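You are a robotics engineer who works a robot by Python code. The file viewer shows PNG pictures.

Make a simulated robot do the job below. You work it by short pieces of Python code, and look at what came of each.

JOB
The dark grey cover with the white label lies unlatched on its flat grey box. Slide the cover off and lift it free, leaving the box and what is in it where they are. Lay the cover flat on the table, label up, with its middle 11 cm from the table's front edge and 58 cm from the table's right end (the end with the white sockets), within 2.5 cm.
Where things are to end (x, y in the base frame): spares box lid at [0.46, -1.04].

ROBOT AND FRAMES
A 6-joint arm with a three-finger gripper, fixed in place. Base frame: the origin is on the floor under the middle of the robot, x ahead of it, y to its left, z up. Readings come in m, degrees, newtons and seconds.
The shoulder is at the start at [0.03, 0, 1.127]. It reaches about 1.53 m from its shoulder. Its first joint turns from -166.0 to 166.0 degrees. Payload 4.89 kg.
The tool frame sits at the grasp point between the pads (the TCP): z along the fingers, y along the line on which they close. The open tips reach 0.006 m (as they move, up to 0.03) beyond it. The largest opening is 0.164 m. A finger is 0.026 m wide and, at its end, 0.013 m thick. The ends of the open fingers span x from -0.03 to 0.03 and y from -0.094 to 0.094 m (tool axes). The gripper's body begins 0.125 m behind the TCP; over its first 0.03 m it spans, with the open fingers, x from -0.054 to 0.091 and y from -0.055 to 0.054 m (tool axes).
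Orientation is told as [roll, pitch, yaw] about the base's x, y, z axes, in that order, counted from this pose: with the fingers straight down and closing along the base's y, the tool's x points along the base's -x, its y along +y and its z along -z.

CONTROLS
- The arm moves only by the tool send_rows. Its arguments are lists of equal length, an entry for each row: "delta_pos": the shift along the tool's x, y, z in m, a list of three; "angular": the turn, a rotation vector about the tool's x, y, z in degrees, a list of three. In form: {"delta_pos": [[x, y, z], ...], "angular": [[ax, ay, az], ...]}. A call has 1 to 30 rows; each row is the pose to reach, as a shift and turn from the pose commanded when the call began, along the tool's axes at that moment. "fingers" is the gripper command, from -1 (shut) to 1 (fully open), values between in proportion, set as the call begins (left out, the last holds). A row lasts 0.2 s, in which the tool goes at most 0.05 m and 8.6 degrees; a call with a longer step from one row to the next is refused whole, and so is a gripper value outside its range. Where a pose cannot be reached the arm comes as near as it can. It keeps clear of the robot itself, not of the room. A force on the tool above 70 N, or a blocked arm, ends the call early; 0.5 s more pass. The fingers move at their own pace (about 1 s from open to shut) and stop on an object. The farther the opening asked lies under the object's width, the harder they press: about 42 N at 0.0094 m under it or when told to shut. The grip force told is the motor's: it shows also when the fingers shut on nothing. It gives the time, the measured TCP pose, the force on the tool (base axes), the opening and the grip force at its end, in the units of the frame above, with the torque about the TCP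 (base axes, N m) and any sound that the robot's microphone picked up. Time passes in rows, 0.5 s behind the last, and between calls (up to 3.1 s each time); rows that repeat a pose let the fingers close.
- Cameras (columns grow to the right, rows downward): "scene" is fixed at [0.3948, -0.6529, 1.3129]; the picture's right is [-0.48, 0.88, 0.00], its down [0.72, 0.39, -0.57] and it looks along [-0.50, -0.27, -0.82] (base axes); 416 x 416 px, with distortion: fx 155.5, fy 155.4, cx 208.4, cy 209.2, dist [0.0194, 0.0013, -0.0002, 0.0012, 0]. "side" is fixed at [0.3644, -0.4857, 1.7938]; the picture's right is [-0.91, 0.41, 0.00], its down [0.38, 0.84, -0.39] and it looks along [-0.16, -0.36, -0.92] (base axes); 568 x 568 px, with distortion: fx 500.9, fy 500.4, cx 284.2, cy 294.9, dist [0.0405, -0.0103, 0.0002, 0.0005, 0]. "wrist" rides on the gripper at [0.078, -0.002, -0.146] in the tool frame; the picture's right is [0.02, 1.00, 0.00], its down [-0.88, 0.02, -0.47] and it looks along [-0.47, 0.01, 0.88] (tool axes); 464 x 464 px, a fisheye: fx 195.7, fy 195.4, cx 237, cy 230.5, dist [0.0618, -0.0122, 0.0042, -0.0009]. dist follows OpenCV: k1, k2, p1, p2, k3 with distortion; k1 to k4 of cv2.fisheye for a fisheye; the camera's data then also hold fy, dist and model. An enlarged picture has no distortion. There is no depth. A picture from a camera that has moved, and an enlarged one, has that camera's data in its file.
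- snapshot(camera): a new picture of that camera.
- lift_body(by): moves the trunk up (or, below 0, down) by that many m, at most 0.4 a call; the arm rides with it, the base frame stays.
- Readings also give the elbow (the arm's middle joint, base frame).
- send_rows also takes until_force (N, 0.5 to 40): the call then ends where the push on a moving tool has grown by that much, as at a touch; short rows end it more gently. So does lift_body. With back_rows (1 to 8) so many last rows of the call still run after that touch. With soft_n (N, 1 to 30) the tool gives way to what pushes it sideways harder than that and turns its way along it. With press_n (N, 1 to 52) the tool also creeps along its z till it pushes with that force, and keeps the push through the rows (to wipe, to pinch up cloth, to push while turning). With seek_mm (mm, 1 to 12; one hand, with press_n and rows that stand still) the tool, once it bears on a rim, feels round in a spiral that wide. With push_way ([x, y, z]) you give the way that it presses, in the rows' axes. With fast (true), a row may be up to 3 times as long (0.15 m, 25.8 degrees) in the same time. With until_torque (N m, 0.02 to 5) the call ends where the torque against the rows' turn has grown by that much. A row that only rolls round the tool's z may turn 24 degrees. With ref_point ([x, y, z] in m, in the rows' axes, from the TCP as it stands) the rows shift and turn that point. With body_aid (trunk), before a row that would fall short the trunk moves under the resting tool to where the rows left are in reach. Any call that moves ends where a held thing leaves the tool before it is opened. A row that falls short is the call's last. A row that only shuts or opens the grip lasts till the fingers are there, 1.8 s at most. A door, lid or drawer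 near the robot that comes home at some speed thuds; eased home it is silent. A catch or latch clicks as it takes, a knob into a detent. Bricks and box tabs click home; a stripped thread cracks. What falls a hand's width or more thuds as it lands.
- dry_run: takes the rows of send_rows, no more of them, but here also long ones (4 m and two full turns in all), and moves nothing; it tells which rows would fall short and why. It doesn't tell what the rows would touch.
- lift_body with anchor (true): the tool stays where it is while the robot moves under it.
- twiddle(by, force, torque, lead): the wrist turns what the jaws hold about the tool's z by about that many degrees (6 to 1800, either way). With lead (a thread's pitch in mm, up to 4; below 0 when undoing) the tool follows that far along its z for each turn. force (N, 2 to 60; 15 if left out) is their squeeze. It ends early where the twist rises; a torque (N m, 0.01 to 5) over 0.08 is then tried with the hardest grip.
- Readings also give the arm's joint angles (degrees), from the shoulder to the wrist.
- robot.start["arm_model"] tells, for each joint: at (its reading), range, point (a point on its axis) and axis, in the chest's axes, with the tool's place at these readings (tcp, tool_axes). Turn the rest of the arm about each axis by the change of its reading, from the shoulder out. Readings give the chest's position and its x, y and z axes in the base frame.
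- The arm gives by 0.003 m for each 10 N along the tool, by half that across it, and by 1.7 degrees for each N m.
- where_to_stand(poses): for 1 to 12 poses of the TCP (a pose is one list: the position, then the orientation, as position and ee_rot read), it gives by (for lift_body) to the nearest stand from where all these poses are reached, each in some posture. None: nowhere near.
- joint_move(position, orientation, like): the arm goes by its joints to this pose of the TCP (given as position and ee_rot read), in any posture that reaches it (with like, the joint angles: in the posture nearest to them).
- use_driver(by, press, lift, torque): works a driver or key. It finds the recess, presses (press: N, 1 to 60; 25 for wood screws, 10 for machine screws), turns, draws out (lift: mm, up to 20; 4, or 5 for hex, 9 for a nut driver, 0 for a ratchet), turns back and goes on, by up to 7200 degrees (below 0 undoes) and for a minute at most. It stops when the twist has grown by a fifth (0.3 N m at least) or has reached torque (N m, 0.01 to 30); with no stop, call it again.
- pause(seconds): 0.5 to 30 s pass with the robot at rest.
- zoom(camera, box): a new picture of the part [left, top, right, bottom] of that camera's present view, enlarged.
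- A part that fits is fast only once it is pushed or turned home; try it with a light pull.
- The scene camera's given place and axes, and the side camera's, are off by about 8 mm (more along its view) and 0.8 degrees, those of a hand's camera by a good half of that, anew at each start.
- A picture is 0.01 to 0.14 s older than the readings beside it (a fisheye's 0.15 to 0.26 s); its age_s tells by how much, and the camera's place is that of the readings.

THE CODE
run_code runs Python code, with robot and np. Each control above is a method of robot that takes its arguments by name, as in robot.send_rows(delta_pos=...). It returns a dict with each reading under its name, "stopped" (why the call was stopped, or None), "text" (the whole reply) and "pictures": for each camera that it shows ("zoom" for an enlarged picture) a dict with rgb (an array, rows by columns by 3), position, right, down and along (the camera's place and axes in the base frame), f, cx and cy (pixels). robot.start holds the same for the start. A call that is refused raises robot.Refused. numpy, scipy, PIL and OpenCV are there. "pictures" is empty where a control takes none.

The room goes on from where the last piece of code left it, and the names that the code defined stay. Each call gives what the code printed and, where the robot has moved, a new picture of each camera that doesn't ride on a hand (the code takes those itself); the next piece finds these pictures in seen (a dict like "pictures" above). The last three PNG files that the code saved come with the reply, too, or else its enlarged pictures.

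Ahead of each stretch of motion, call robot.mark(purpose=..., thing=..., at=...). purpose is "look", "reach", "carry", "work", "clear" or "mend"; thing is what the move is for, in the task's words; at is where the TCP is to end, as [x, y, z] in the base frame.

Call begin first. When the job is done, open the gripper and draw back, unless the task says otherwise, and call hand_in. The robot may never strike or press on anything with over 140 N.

Request:
begin()

```text
The code runs in /workdir/runs/start0.
time: 0.0
position: [-0.134, -0.6207, 0.9858]
ee_rot: [0.1, 0.0, -0.1]
ft_force: [0.5, 0.2, -1.1]
wrist_torque: [-0.02, -0.04, 0.02]
opening: 0.1637
grasp_force: 0.1
joint angles: [104.8, 17.6, 0.0, 138.4, 0.0, 90.0, -104.8]
elbow: [-0.0152, -0.1743, 1.6893]
trunk travel left (down, up): [-0.174, 0.216]
chest position: [0.0, -0.0002, 1.1267]
chest axes: [[1.0, 0.0002, 0.0], [-0.0002, 1.0, 0.0], [0.0, 0.0, 1.0]]
at 0 s; pictures: scene, side
```

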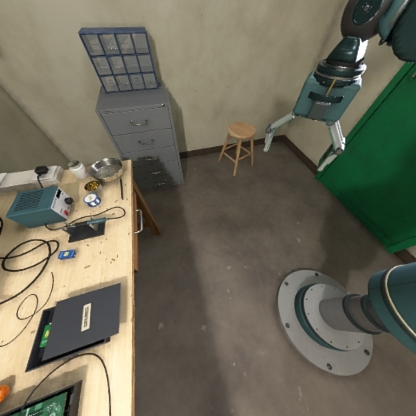

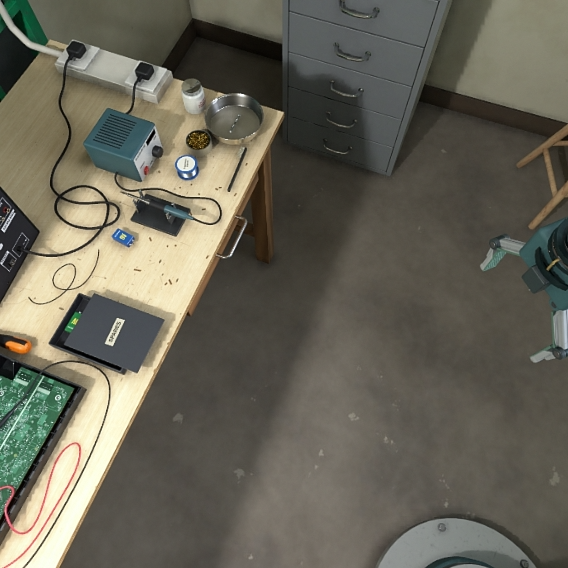

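```python
print(robot.start.keys())
print(robot.start['text'])
print(robot.start['arm_model'])
for k,v in robot.start['pictures'].items():
    print(k,{a:b for a,b in v.items() if a!='rgb'})
z1=robot.zoom(camera='side',box=[30,260,190,420])
z2=robot.zoom(camera='scene',box=[10,260,150,400])
z3=robot.zoom(camera='side',box=[0,100,300,400])
for z in (z1,z2,z3):
    print({a:b for a,b in z['pictures']['zoom'].items() if a!='rgb'}, z['pictures']['zoom']['rgb'].shape)
```

```text
dict_keys(['stopped', 'text', 'time', 'position', 'ee_rot', 'ft_force', 'wrist_torque', 'opening', 'grasp_force', 'joint angles', 'elbow', 'trunk travel left (down, up)', 'chest position', 'chest axes', 'pictures', 'arm_model'])
time: 0.0
position: [-0.134, -0.6207, 0.9858]
ee_rot: [0.1, 0.0, -0.1]
ft_force: [0.5, 0.2, -1.1]
wrist_torque: [-0.02, -0.04, 0.02]
opening: 0.1637
grasp_force: 0.1
joint angles: [104.8, 17.6, 0.0, 138.4, 0.0, 90.0, -104.8]
elbow: [-0.0152, -0.1743, 1.6893]
trunk travel left (down, up): [-0.174, 0.216]
chest position: [0.0, -0.0002, 1.1267]
chest axes: [[1.0, 0.0002, 0.0], [-0.0002, 1.0, 0.0], [0.0, 0.0, 1.0]]
{'at': [104.79, 17.63, 0.0, 138.44, 0.0, 90.0, -104.8], 'range': [[-164.0, 164.0], [-52.0, 84.0], [0.0, 0.0], [28.0, 167.0], [-164.0, 164.0], [-115.0, 115.0], [-172.0, 172.0]], 'point': [[0.03, 0.0, -0.178], [0.03, 0.0, 0.0], [0.0162, -0.0521, 0.1695], [-0.0158, -0.1736, 0.5649], [-0.1085, -0.5246, 0.1555], [-0.134, -0.6213, 0.1555], [-0.134, -0.6213, 0.0905]], 'axis': [[0.0, 0.0, -1.0], [0.0, 0.0, 0.0], [0.0, 0.0, 0.0], [0.0, 0.0, 0.0], [-0.2553, -0.9669, 0.0], [0.9669, -0.2553, -0.0001], [-0.0001, 0.0, -1.0]], 'slides': [False, False, False, False, False, False, False], 'tcp': [-0.1341, -0.6213, -0.1415], 'tool_axes': [[-1.0, -0.0002, 0.0001], [-0.0002, 1.0, 0.0], [-0.0001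, 0.0, -1.0]]}
scene {'position': array([ 0.3948, -0.6529,  1.3129]), 'right': array([-0.4798,  0.8774,  0.    ]), 'down': array([ 0.7213,  0.3945, -0.5693]), 'along': array([-0.4995, -0.2732, -0.8221]), 'f': 155.5, 'cx': 208.4, 'cy': 209.2, 'fy': 155.4, 'dist': array([ 0.0194,  0.0013, -0.0002,  0.0012,  0.    ]), 'model': 'radial', 'age_s': 0.105}
wrist {'position': array([-0.2136, -0.6234,  1.1305]), 'right': array([-2.230e-02,  9.998e-01,  3.000e-04]), 'down': array([0.8808, 0.0195, 0.4731]), 'along': array([ 0.473 ,  0.0108, -0.881 ]), 'f': 195.7, 'cx': 237.0, 'cy': 230.5, 'fy': 195.4, 'dist': array([ 0.0618, -0.0122,  0.0042, -0.0009]), 'model': 'fisheye', 'age_s': 0.186}
side {'position': array([ 0.3644, -0.4857,  1.7938]), 'right': array([-0.9101,  0.4143,  0.    ]), 'down': array([ 0.3811,  0.8371, -0.3924]), 'along': array([-0.1626, -0.3571, -0.9198]), 'f': 500.9, 'cx': 284.2, 'cy': 294.9, 'fy': 500.4, 'dist': array([ 0.0405, -0.0103,  0.0002,  0.0005,  0.    ]), 'model': 'radial', 'age_s': 0.112}
{'position': array([ 0.3644, -0.4857,  1.7938]), 'right': array([-0.9101,  0.4143,  0.    ]), 'down': array([ 0.3811,  0.8371, -0.3924]), 'along': array([-0.1626, -0.3571, -0.9198]), 'f': 1782.5, 'cx': 899.2, 'cy': 124.1, 'age_s': 0.112} (568, 568, 3)
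{'position': array([ 0.3948, -0.6529,  1.3129]), 'right': array([-0.4798,  0.8774,  0.    ]), 'down': array([ 0.7213,  0.3945, -0.5693]), 'along': array([-0.4995, -0.2732, -0.8221]), 'f': 476.5, 'cx': 590.1, 'cy': -151.1, 'age_s': 0.105} (416, 416, 3)
{'position': array([ 0.3644, -0.4857,  1.7938]), 'right': array([-0.9101,  0.4143,  0.    ]), 'down': array([ 0.3811,  0.8371, -0.3924]), 'along': array([-0.1626, -0.3571, -0.9198]), 'f': 951.4, 'cx': 535.8, 'cy': 368.4, 'age_s': 0.112} (568, 568, 3)
at 0 s; pictures: 002_zoom.png, 003_zoom.png, 004_zoom.png
```

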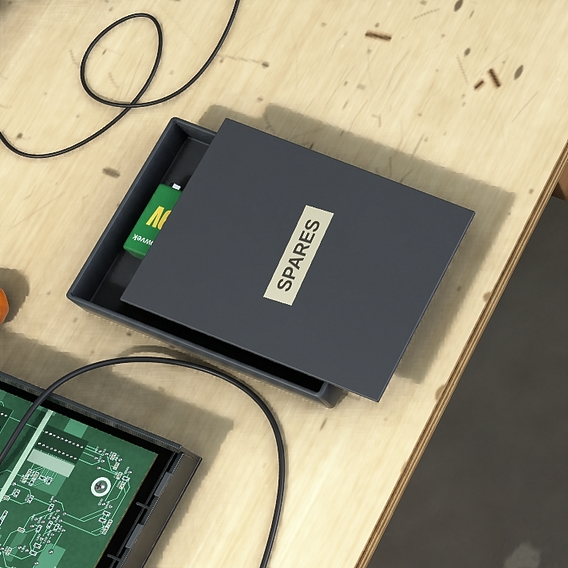

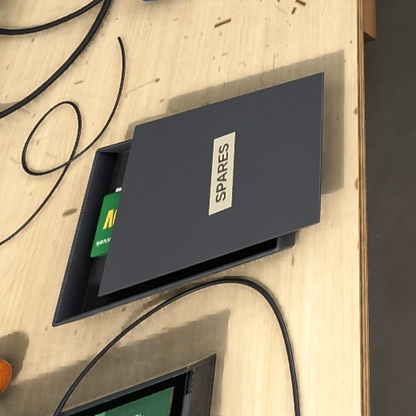

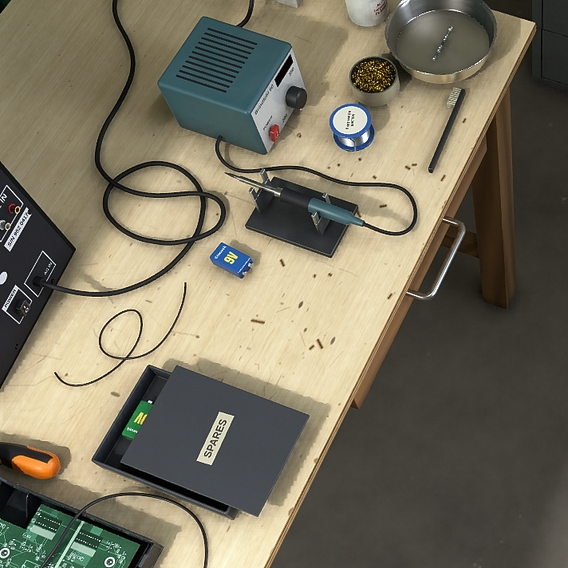

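```python
import cv2
from PIL import Image
def ray(c,u,v):
    if 'dist' in c:
        K=np.array([[c['f'],0,c['cx']],[0,c['fy'],c['cy']],[0,0,1]])
        p=np.array([[[u,v]]],float)
        if c['model']=='fisheye':
            x,y=cv2.fisheye.undistortPoints(p,K,np.array(c['dist']))[0,0]
        else:
            x,y=cv2.undistortPoints(p,K,np.array(c['dist']))[0,0]
    else:
        x=(u-c['cx'])/c['f']; y=(v-c['cy'])/c.get('fy',c['f'])
    d=x*np.array(c['right'])+y*np.array(c['down'])+np.array(c['along'])
    return np.array(c['position']),d/np.linalg.norm(d)
def proj(c,P):
    d=np.array(P)-c['position']
    q=np.array([d@c['right'],d@c['down'],d@c['along']])
    if 'dist' in c:
        K=np.array([[c['f'],0,c['cx']],[0,c['fy'],c['cy']],[0,0,1]])
        if c['model']=='fisheye':
            return cv2.fisheye.projectPoints(q.reshape(1,1,3),np.zeros(3),np.zeros(3),K,np.array(c['dist']))[0][0,0]
        return cv2.projectPoints(q.reshape(1,1,3),np.zeros(3),np.zeros(3),K,np.array(c['dist']))[0][0,0]
    return np.array([c['cx']+c['f']*q[0]/q[2],c['cy']+c['f']*q[1]/q[2]])
def tri(*rs):
    A=np.zeros((3,3));b=np.zeros(3)
    for o,d in rs:
        M=np.eye(3)-np.outer(d,d);A+=M;b+=M@o
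    P=np.linalg.solve(A,b)
    return P,[np.linalg.norm(np.cross(P-o,d)) for o,d in rs]
def onz(c,u,v,z):
    o,d=ray(c,u,v);return o+d*(z-o[2])/d[2]
np.set_printoptions(precision=4,suppress=True)
A=z1['pictures']['zoom'];B=z2['pictures']['zoom'];C=z3['pictures']['zoom']
for n,a,b in [('lid back right',(225,118),(135,125)),('lid front right',(475,211),(324,72)),('lid front left',(379,402),(320,222)),('lid back left',(120,300),(98,296)),('box back left',(67,295),(52,326)),('box back right',(173,117),(96,149)),('knot',(111,172),(69,212)),('wire end',(0,0),(0,0)),('debris',(378,36),(222,22))]:
    print(n,*tri(ray(A,*a),ray(B,*b)))
S=robot.start['pictures']
print('table corner',*tri(ray(S['side'],284,112),ray(S['scene'],131,160)))
z4=robot.zoom(camera='side',box=[90,300,185,395])
z5=robot.zoom(camera='scene',box=[70,300,140,370])
Image.fromarray(S['wrist']['rgb']).resize((928,928)).save('w.png')
Image.fromarray(z4['pictures']['zoom']['rgb']).resize((928,928)).save('a.png')
Image.fromarray(z5['pictures']['zoom']['rgb']).resize((928,928)).save('b.png')
```

```text
lid back right [ 0.5581 -1.0378  0.8114] [np.float64(0.000951489657742303), np.float64(0.0009514896577422797)]
lid front right [ 0.4417 -0.9176  0.8155] [np.float64(0.0016928933593953783), np.float64(0.0016928933593953809)]
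lid front left [ 0.5251 -0.8304  0.8232] [np.float64(0.0007963228221334492), np.float64(0.0007963228221333404)]
lid back left [ 0.6448 -0.9538  0.8088] [np.float64(0.0001182258311484556), np.float64(0.00011822583114850537)]
box back left [ 0.6731 -0.9703  0.8057] [np.float64(0.0007629638194679613), np.float64(0.0007629638194678738)]
box back right [ 0.5868 -1.0523  0.8094] [np.float64(0.0011594227589741268), np.float64(0.0011594227589741856)]
knot [ 0.6371 -1.0479  0.7821] [np.float64(0.0011599995965454477), np.float64(0.0011599995965455106)]
wire end [ 0.5384 -1.0066  1.0381] [np.float64(0.05234927990317628), np.float64(0.05234927990317651)]
debris [ 0.4611 -1.0673  0.7855] [np.float64(0.0019505092897768076), np.float64(0.0019505092897769303)]
table corner [-0.0378 -1.3807  0.7472] [np.float64(0.004470837923943277), np.float64(0.004470837923943308)]
at 0 s; pictures: w.png, a.png, b.png
```

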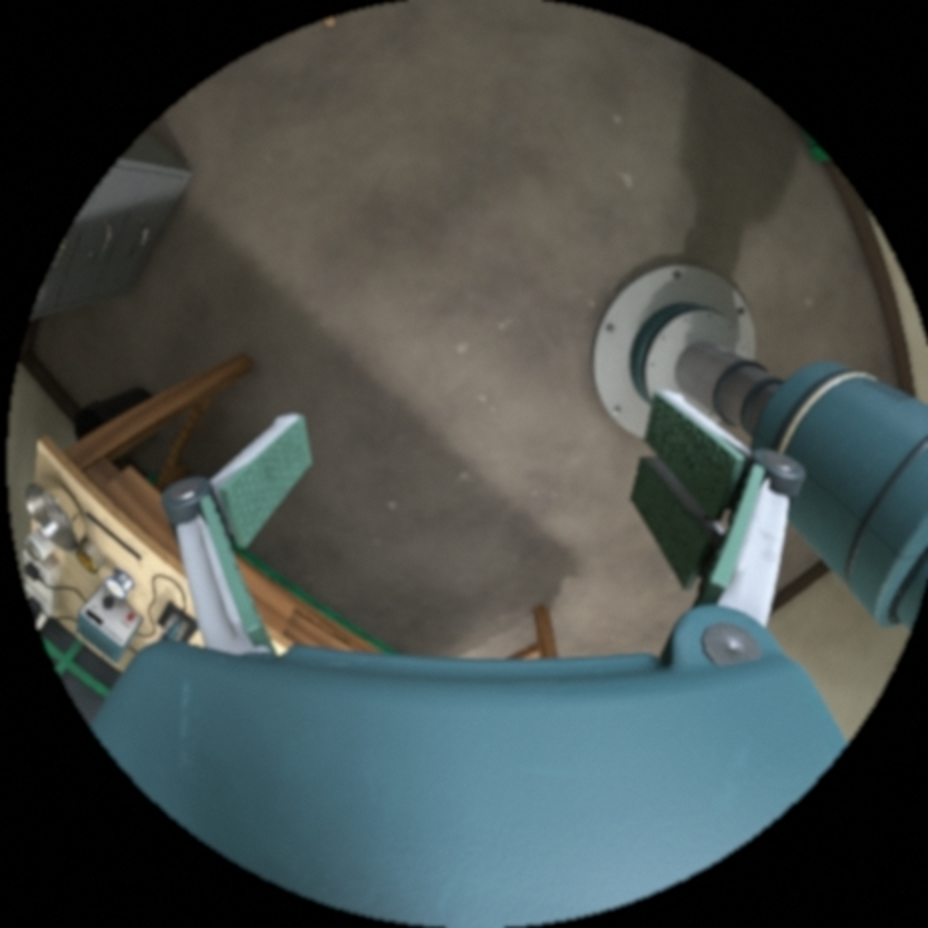

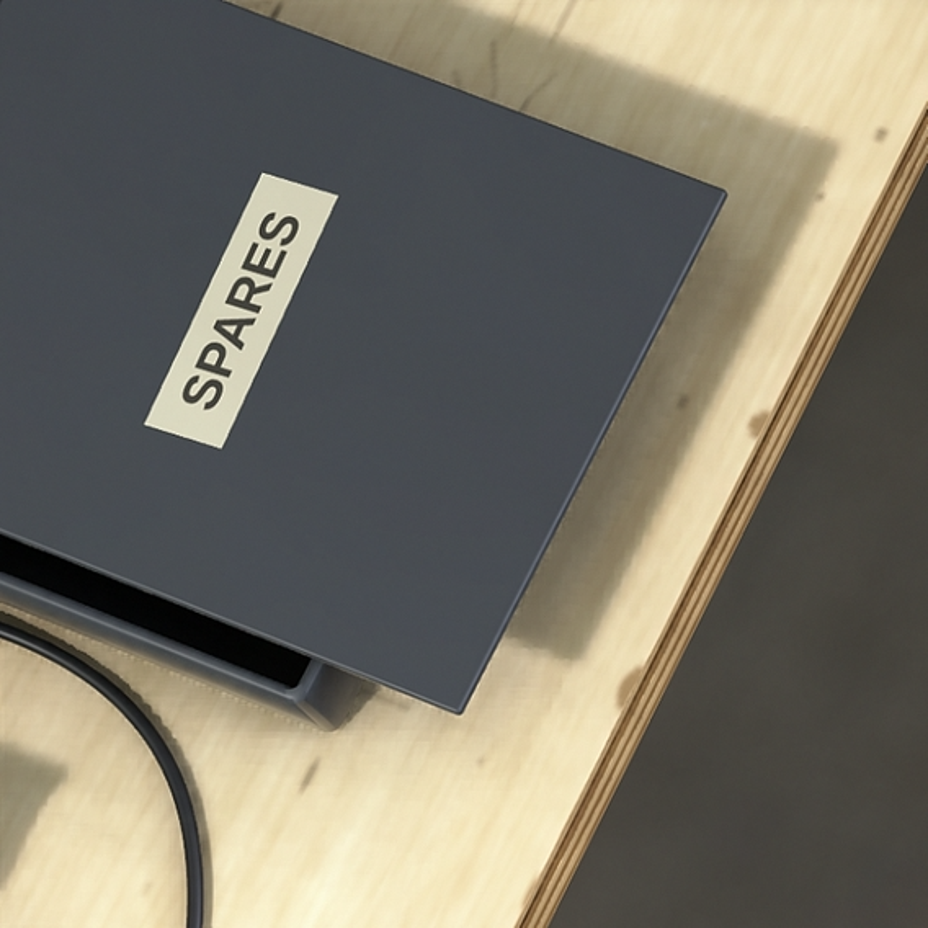

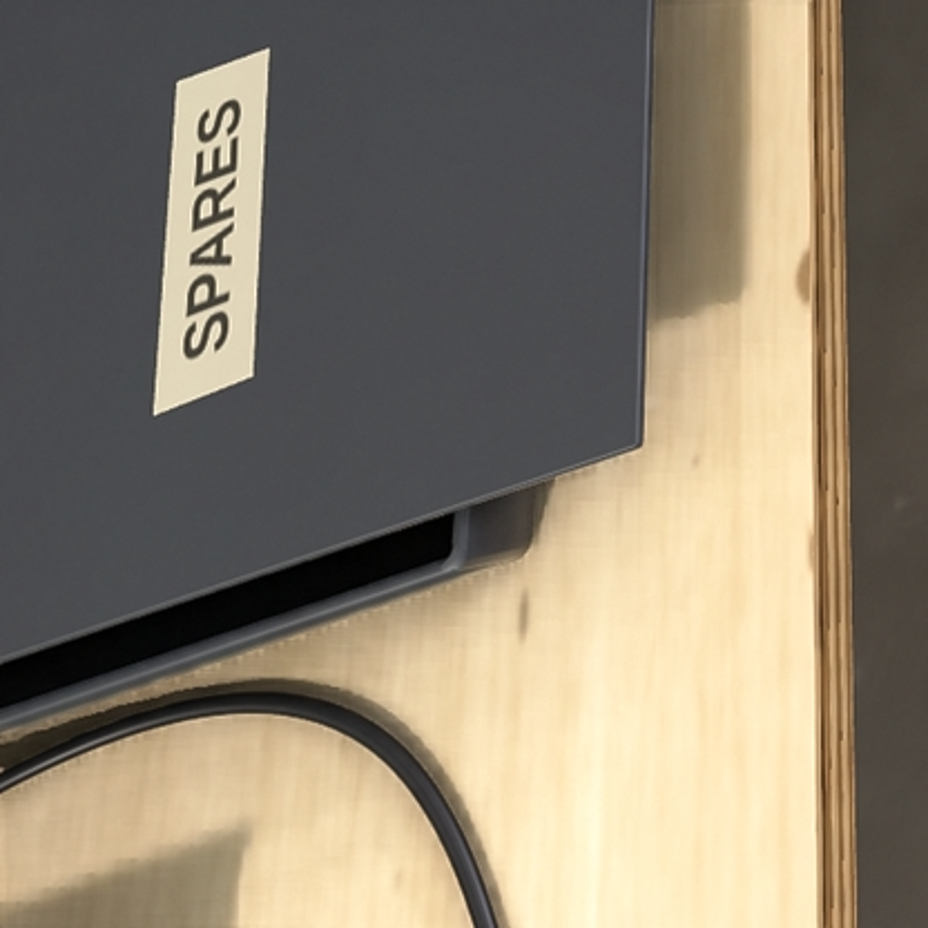

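```python
g1=robot.zoom(camera='scene',box=[255,70,365,180])
g2=robot.zoom(camera='wrist',box=[70,190,200,320])
g3=robot.zoom(camera='wrist',box=[290,180,420,310])
for n,g in zip('abc',(g1,g2,g3)):
    p=g['pictures']['zoom']
    print({a:b for a,b in p.items() if a!='rgb'},p['rgb'].shape)
    Image.fromarray(p['rgb']).resize((928,928),Image.BICUBIC).save(n+'.png')
```

```text
{'position': array([ 0.3948, -0.6529,  1.3129]), 'right': array([-0.4798,  0.8774,  0.    ]), 'down': array([ 0.7213,  0.3945, -0.5693]), 'along': array([-0.4995, -0.2732, -0.8221]), 'f': 598.2, 'cx': -173.7, 'cy': 525.7, 'age_s': 0.105} (416, 416, 3)
{'position': array([-0.2136, -0.6234,  1.1305]), 'right': array([-0.0223,  0.9998,  0.0003]), 'down': array([0.8808, 0.0195, 0.4731]), 'along': array([ 0.473 ,  0.0108, -0.881 ]), 'f': 474.0, 'cx': 554.9, 'cy': 146.0, 'age_s': 0.186} (464, 464, 3)
{'position': array([-0.2136, -0.6234,  1.1305]), 'right': array([-0.0223,  0.9998,  0.0003]), 'down': array([0.8808, 0.0195, 0.4731]), 'along': array([ 0.473 ,  0.0108, -0.881 ]), 'f': 436.0, 'cx': -120.9, 'cy': 182.1, 'age_s': 0.186} (464, 464, 3)
at 0 s; pictures: a.png, b.png, c.png
```

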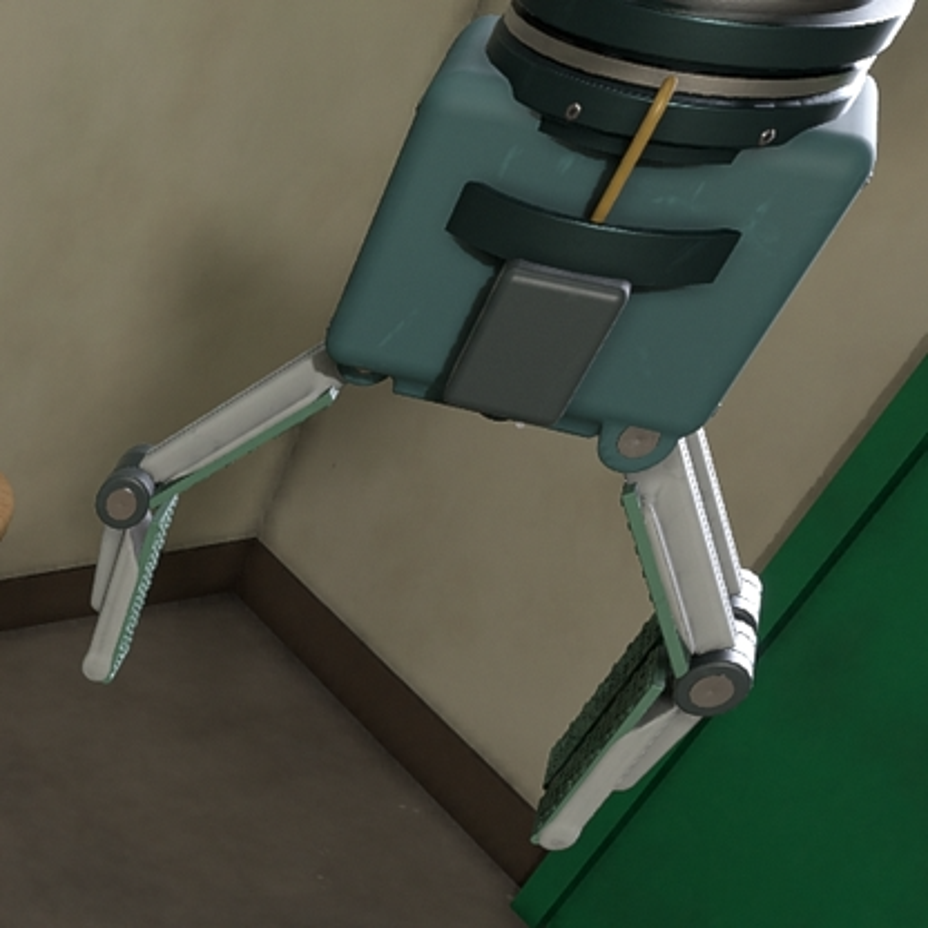

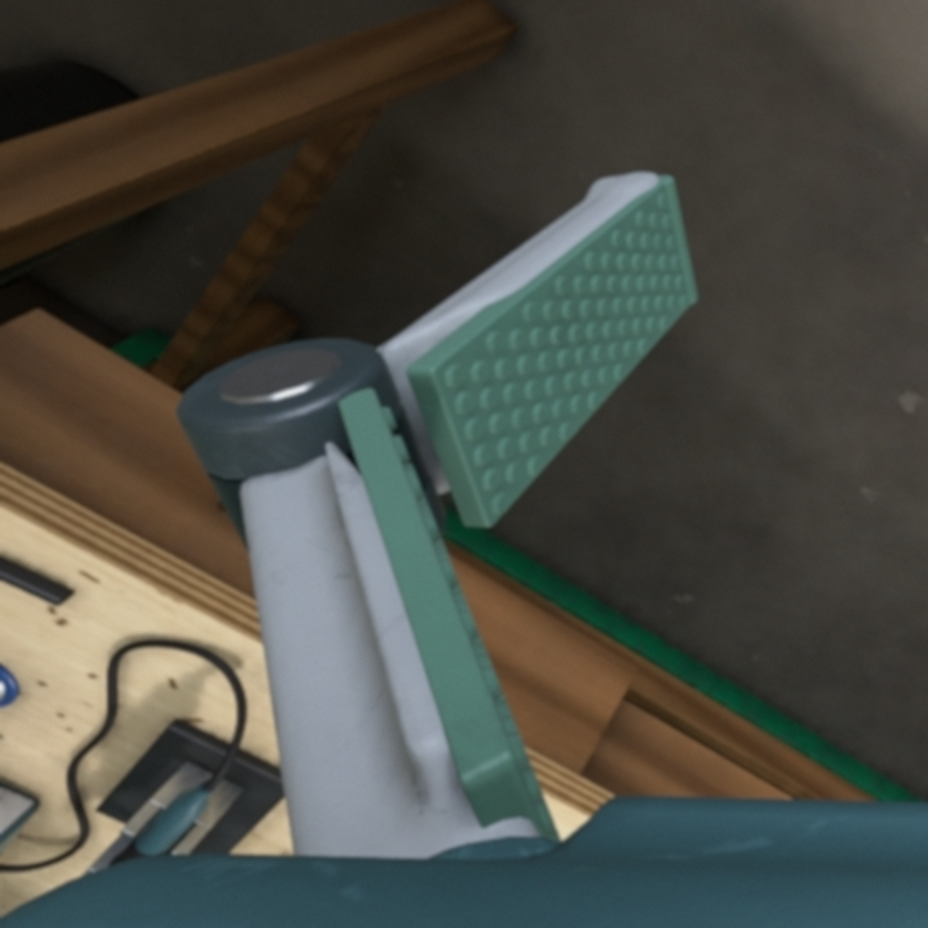

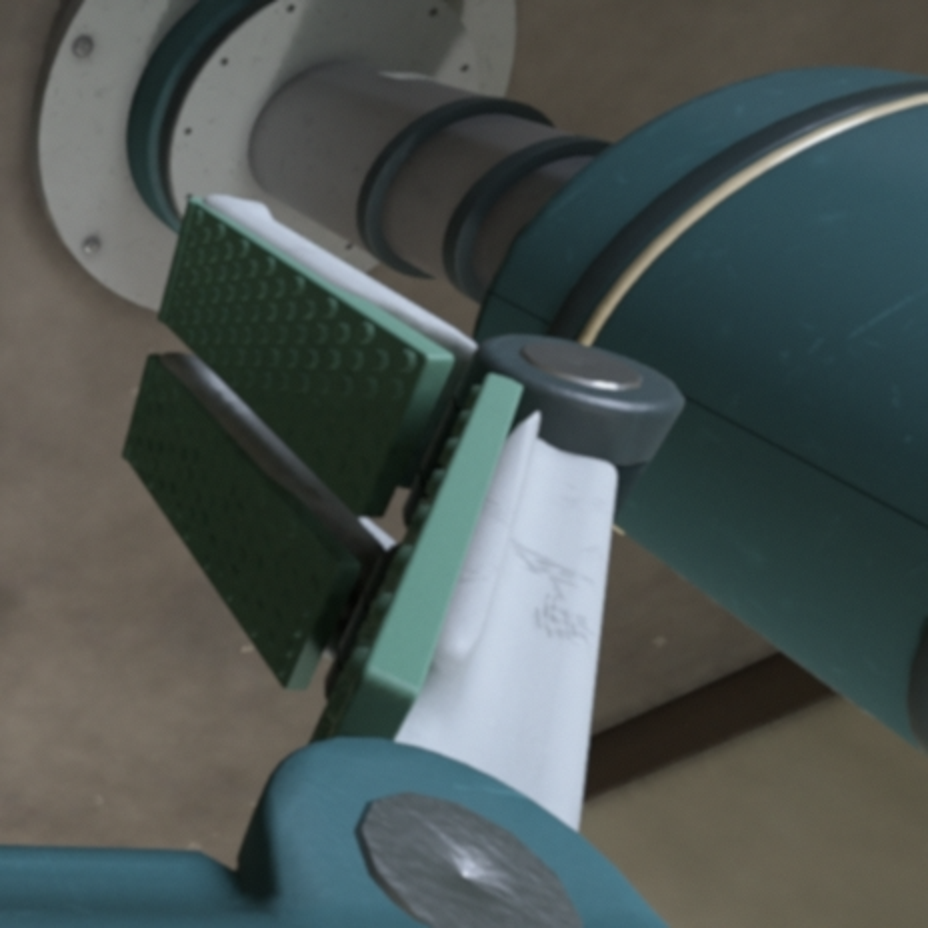

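```python
from scipy.spatial.transform import Rotation as Rot
R0=np.diag([-1.,1,-1])
def Rof(rpy): return Rot.from_euler('xyz',rpy,degrees=True).as_matrix()@R0
p0=np.array(robot.start['position']);Rs=Rof(robot.start['ee_rot'])
def totool(c,p,R):
    d=dict(c);d['position']=R.T@(c['position']-p)
    for k in('right','down','along'): d[k]=R.T@c[k]
    return d
G1,G2,G3=[totool(g['pictures']['zoom'],p0,Rs) for g in(g1,g2,g3)]
print(G2['position'],G2['right'],G2['down'],G2['along'])
def onax(c,u,v,ax,val):
    o,d=ray(c,u,v);return o+d*(val-o[ax])/d[ax]
for uv in[(673,177),(697,300),(432,372),(493,527)]:
    print('single',onax(G2,uv[0]/2-.25,uv[1]/2-.25,1,-0.082))
for uv in[(190,199),(160,318),(148,355),(123,455),(428,357),(383,515),(285,687)]:
    print('double',onax(G3,uv[0]/2-.25,uv[1]/2-.25,1,0.082))
print('knuckle s',onax(G2,281/2,375/2,0,0.015),'knuckle d',onax(G3,581/2,365/2,0,0.032),'base',onax(G3,465/2,862/2,0,0.04))
s=416/928
print('scene: knuckle s',onax(G1,122*s,501*s,0,-0.015),'knuckle d',onax(G1,712*s,690*s,0,-0.032),'base d',onax(G1,638*s,440*s,0,-0.04),'tip s',onax(G1,108*s,682*s,0,-0.013),'tip d',onax(G1,532*s,842*s,0,-0.03))
# top-down views in the cover's frame
bv=np.array([np.cos(np.radians(-45.9)),np.sin(np.radians(-45.9)),0]);lv=np.array([-bv[1],bv[0],0])
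def projN(c,P):
    d=P-c['position'];q=np.stack([d@c['right'],d@c['down'],d@c['along']],-1)
    if 'dist' in c:
        K=np.array([[c['f'],0,c['cx']],[0,c['fy'],c['cy']],[0,0,1]])
        f=cv2.fisheye.projectPoints if c['model']=='fisheye' else cv2.projectPoints
        return f(q.reshape(-1,1,3),np.zeros(3),np.zeros(3),K,np.array(c['dist']))[0].reshape(P.shape[:-1]+(2,))
    return np.stack([c['cx']+c['f']*q[...,0]/q[...,2],c['cy']+c['f']*q[...,1]/q[...,2]],-1)
def ortho(c,ctr,z,half,n=900):
    t=(np.arange(n)-n/2)*2*half/n
    P=np.array([ctr[0],ctr[1],z])-t[None,:,None]*lv-t[:,None,None]*bv
    m=projN(c,P).astype(np.float32)
    return cv2.remap(c['rgb'],m[...,0],m[...,1],cv2.INTER_CUBIC)
D=robot.zoom(camera='scene',box=[0,210,170,380])['pictures']['zoom']
E=robot.zoom(camera='side',box=[20,180,240,400])['pictures']['zoom']
for n,c in(('a',E),('b',D)):
    im=ortho(c,(0.46,-1.04),0.783,0.225).copy()
    cv2.rectangle(im,(450-120,450-168),(450+120,450+168),(255,0,0),1)
    Image.fromarray(im).save(n+'.png')
```

```text
[ 0.0796 -0.0026 -0.1447] [0.024  0.9998 0.0014] [-0.8808  0.0219 -0.4731] [-0.473   0.0101  0.881 ]
single [ 0.0137 -0.082   0.0195]
single [-0.0119 -0.082   0.0189]
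single [ 0.0159 -0.082  -0.0498]
single [-0.0087 -0.082  -0.0494]
double [0.0299 0.082  0.0195]
double [0.0048 0.082  0.0189]
double [-0.0043  0.082   0.0198]
double [-0.0294  0.082   0.0191]
double [ 0.031   0.082  -0.0483]
double [ 0.0092  0.082  -0.0519]
double [-0.0271  0.082  -0.0485]
knuckle s [ 0.015  -0.1001 -0.0499] knuckle d [ 0.032   0.098  -0.0517] base [ 0.04    0.0319 -0.1194]
scene: knuckle s [-0.015  -0.0993 -0.0641] knuckle d [-0.032   0.0999 -0.0622] base d [-0.04    0.0394 -0.1301] tip s [-0.013  -0.0828  0.008 ] tip d [-0.03    0.0833  0.0097]
at 0 s; pictures: a.png, b.png
```

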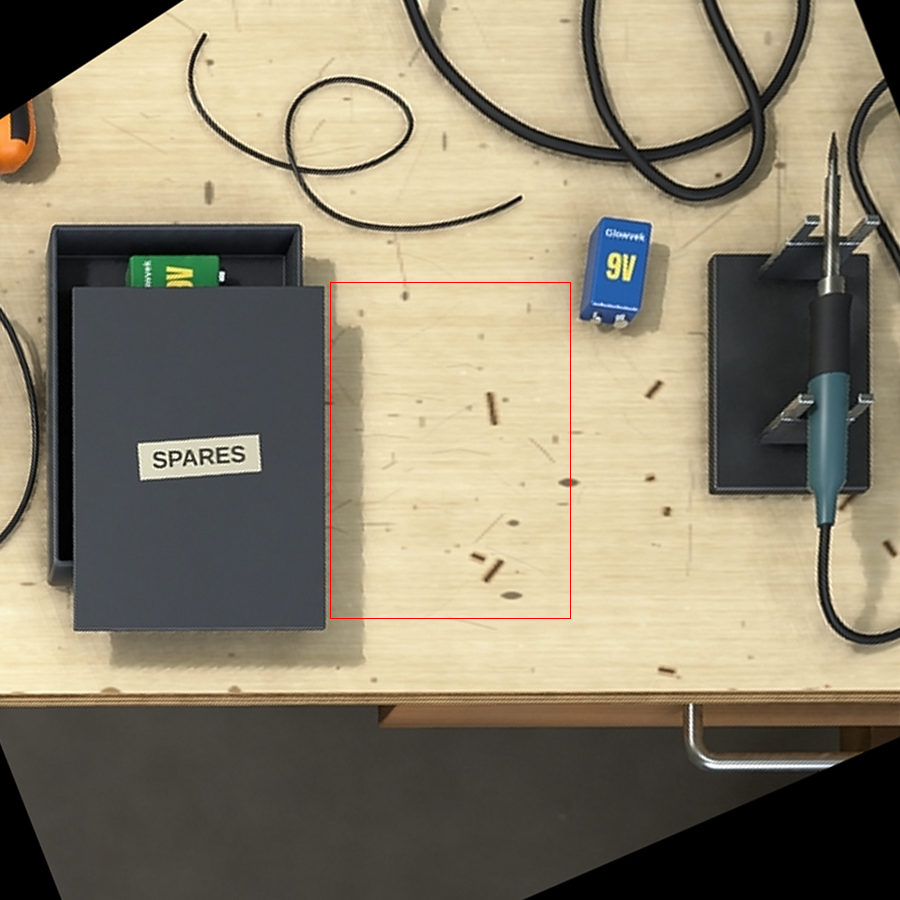

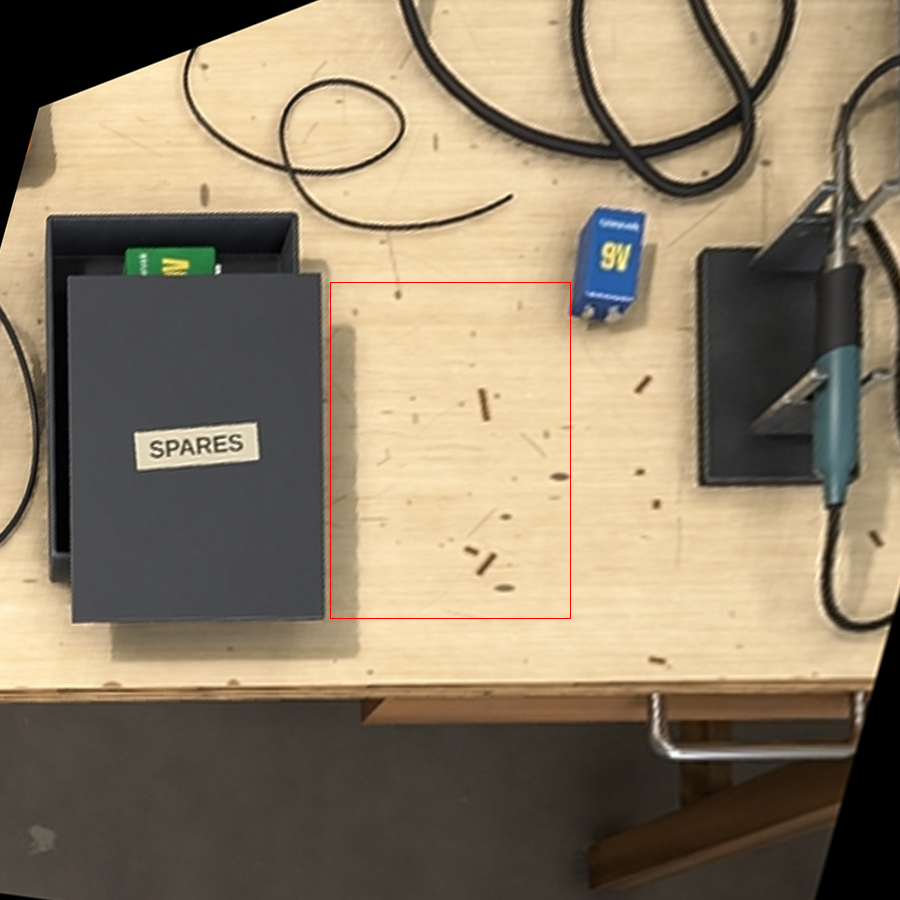

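```python
cmdp=np.array([-0.134,-0.6211,0.9855]);cmdR=Rof([0,0,0])
def rows_abs(Ps,Rs_):
    dp=[(cmdR.T@(p-cmdp)).tolist() for p in Ps]
    an=[];prev=np.zeros(3)
    for R in Rs_:
        v=Rot.from_matrix(cmdR.T@R).as_rotvec(degrees=True);n=np.linalg.norm(v)
        if n>1e-6:
            alt=v-360*v/n
            if np.linalg.norm(alt-prev)<np.linalg.norm(v-prev): v=alt
        an.append(v.tolist());prev=v
    return dict(delta_pos=dp,angular=an)
def ease(n,r=3):
    w=np.ones(n)
    for i in range(r): w[i]=min(w[i],(i+1)/(r+1));w[n-1-i]=min(w[n-1-i],(i+1)/(r+1))
    return np.cumsum(w)/w.sum()
W1=np.array([0.478,-0.877,0.93])
s_=ease(30,3)
Ps=[cmdp+(W1-cmdp)*np.array([t,t,t**3]) for t in ease(30,7)]
Rr=[Rof([0,0,-225.9*t]) for t in s_]
rw=rows_abs(Ps,Rr)
print(np.abs(np.diff(np.array(rw['angular']),axis=0)).max(),rw['angular'][-1])
print(robot.dry_run(**rw)['text'])
Ps2=[Ps[i] for i in range(2,30,3)]+[np.array(p) for p in([0.492,-0.883,0.83],[0.465,-0.855,0.83],[0.465,-0.855,0.86],[0.405,-0.99,0.85],[0.405,-0.99,0.79])]
Rr2=[Rr[i] for i in range(2,30,3)]+[Rr[-1]]*5
d=robot.dry_run(**rows_abs(Ps2,Rr2));print(d)
```

```text
8.366666666666731 [0.0, 0.0, 225.9]
every row is in reach
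{'stopped': None, 'text': 'every row is in reach', 'every row is in reach': '', 'pictures': {}}
at 0 s; pictures: scene, side
```

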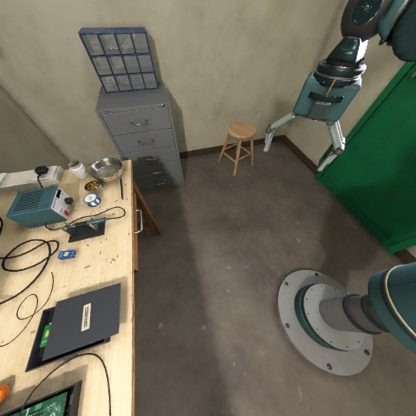

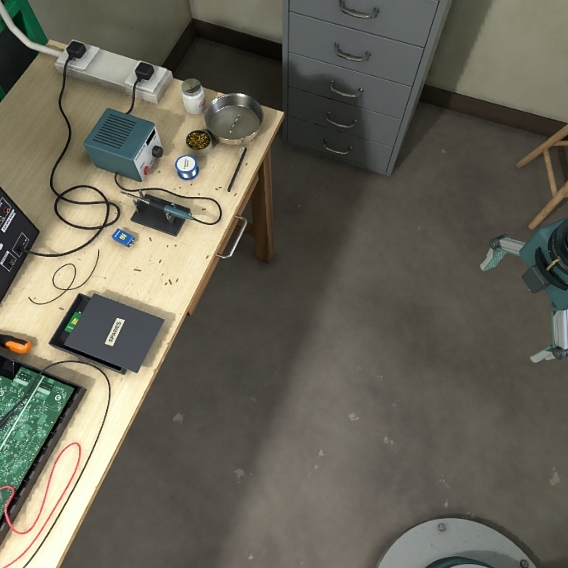

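```python
def Z(cam,box): return robot.zoom(camera=cam,box=box)['pictures']['zoom']
def save(p,n,k=None):
    im=Image.fromarray(p['rgb'] if isinstance(p,dict) else p)
    if k: im=im.resize((im.width*k,im.height*k),Image.BICUBIC)
    im.save(n+'.png')
cs=Z('side',[200,70,300,170]);cc=Z('scene',[70,135,150,215]);cw=Z('wrist',[10,205,100,295])
gs=Z('side',[428,225,568,365]);es=Z('side',[0,0,300,300])
save(cs,'a');save(cc,'b',2);save(cw,'c',2)
```

```text
at 0 s; pictures: a.png, b.png, c.png
```

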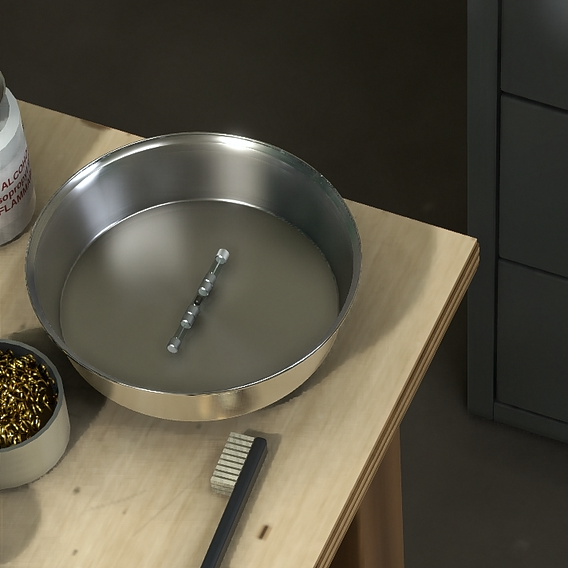

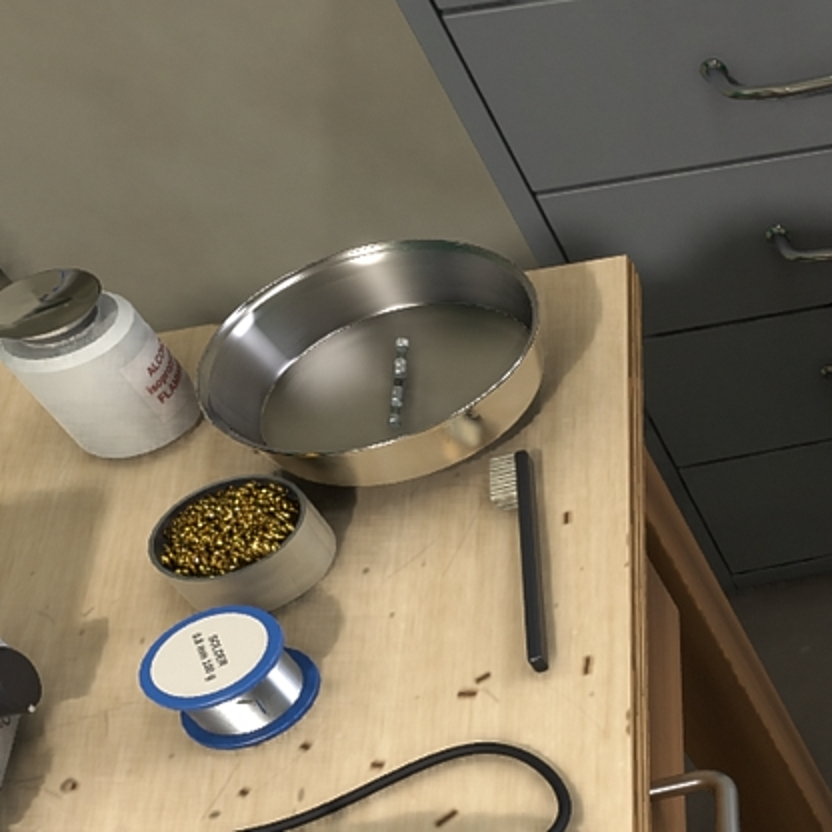

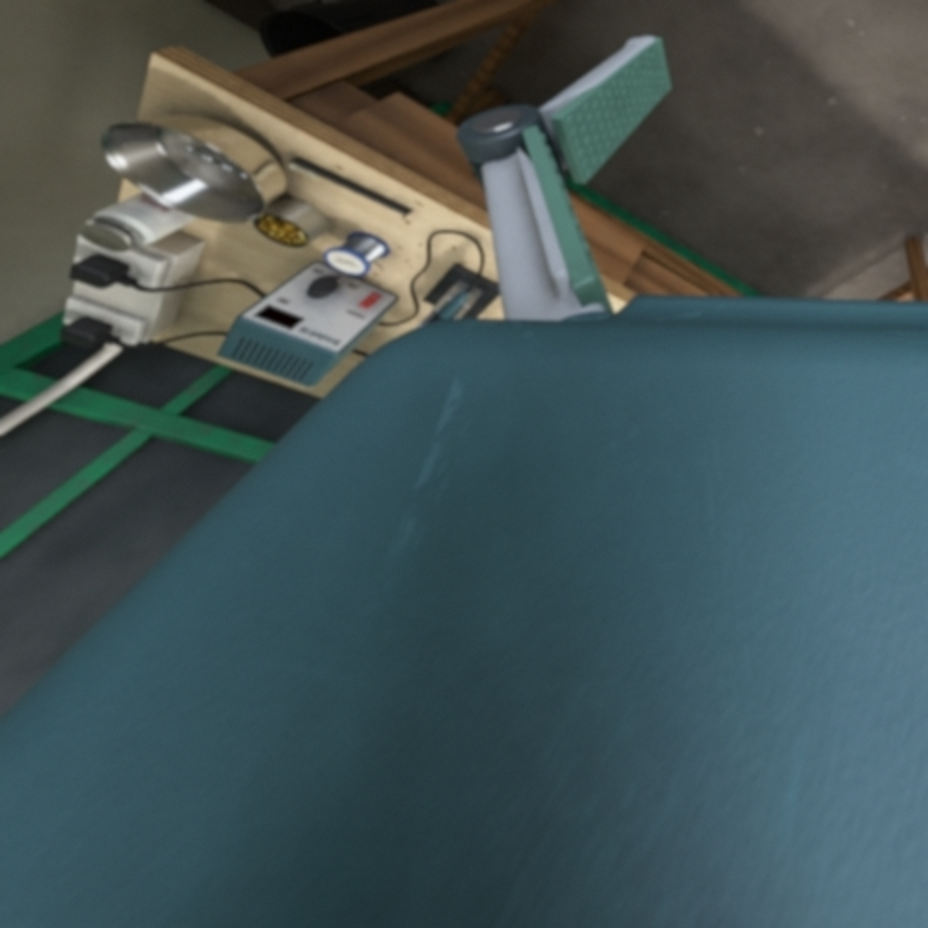

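```python
print('corner',*tri(ray(cs,477,239),ray(cc,626/2,255/2),ray(cw,155/2,52/2)))
def go(Ps,Rr,**kw):
    global cmdp,cmdR
    r=robot.send_rows(**rows_abs(Ps,Rr),**kw)
    print(r['text'])
    if r['stopped'] is None:
        cmdp=np.array(Ps[-1]);cmdR=Rr[-1]
    else:
        cmdp=np.array(r['position']);cmdR=Rof(r['ee_rot']);print('STOPPED',r['stopped'])
    return r
robot.mark(purpose='reach',thing='dark grey cover',at=[0.492,-0.883,0.83])
r1=go(Ps,Rr,fingers=0.77)
sn1=robot.snapshot(camera='wrist');w1=sn1['pictures']['wrist']
save(w1,'w',2)
```

```text
corner [-0.0327 -1.3728  0.7474] [np.float64(0.007155930146882521), np.float64(0.009660699425226184), np.float64(0.013579167934212252)]
time: 6.5
position: [0.4782, -0.8765, 0.9309]
ee_rot: [0.1, -0.3, 134.2]
ft_force: [-0.3, -0.8, 0.2]
wrist_torque: [0.02, 0.0, 0.02]
opening: 0.145
grasp_force: 0.0
joint angles: [62.8, 46.8, 0.0, 123.9, -0.3, 90.2, 163.1]
elbow: [0.2274, -0.3865, 1.5332]
joints allow a turn about the tool's z of: [10.0, -330.0]
trunk travel left (down, up): [-0.174, 0.216]
chest position: [0.0, -0.0001, 1.1267]
chest axes: [[1.0, 0.0, 0.0], [0.0, 1.0, -0.0001], [0.0, 0.0001, 1.0]]
at 6 s; pictures: scene, side, w.png
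```

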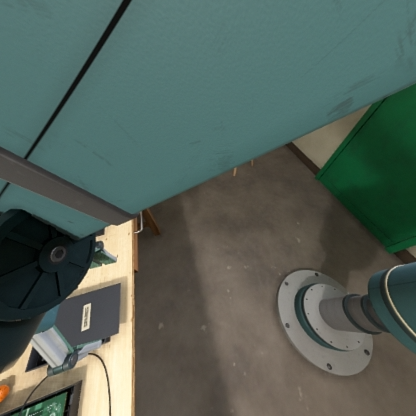

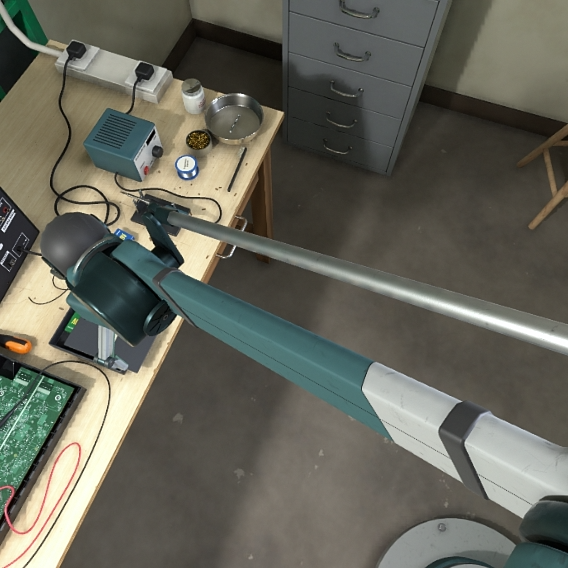

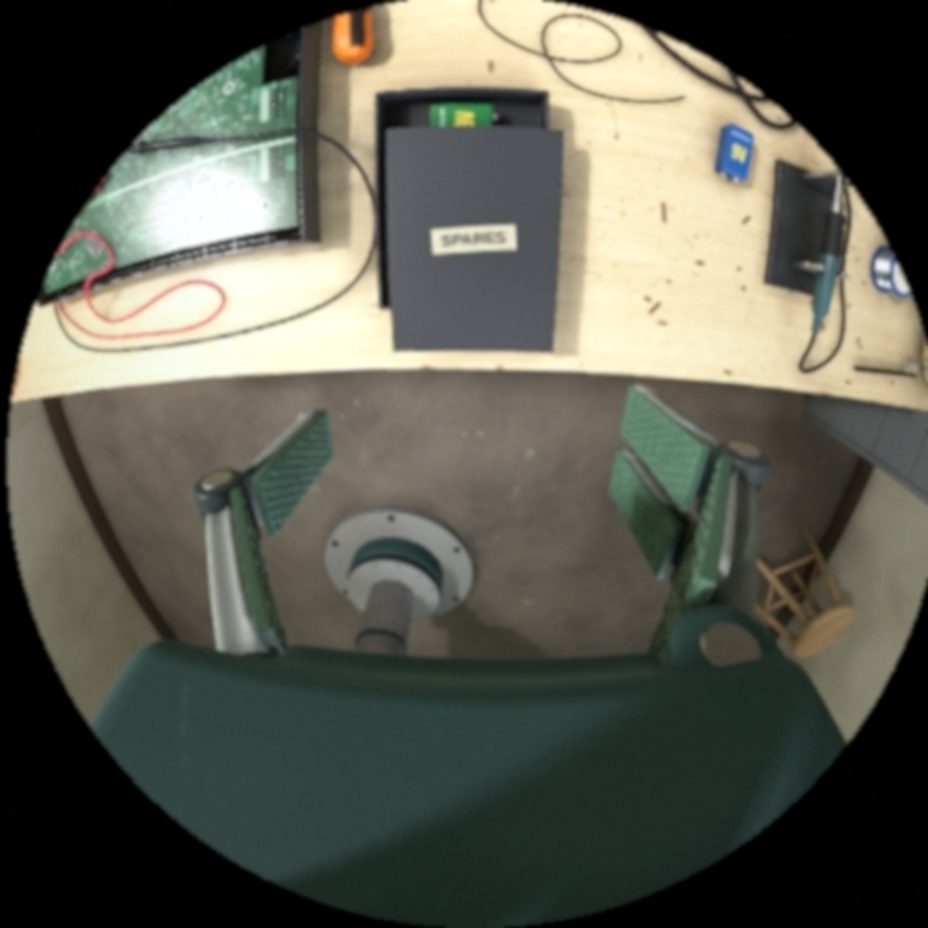

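```python
w1a=Z('wrist',[160,35,310,185]);w1b=Z('wrist',[135,150,345,360]);w1c=Z('wrist',[270,20,440,190])
s1=Z('side',[70,300,165,395]);c1=Z('scene',[25,310,105,390])
save(w1a,'a',2);save(w1b,'b',2);save(w1c,'c',2)
```

```text
at 6 s; pictures: a.png, b.png, c.png
```

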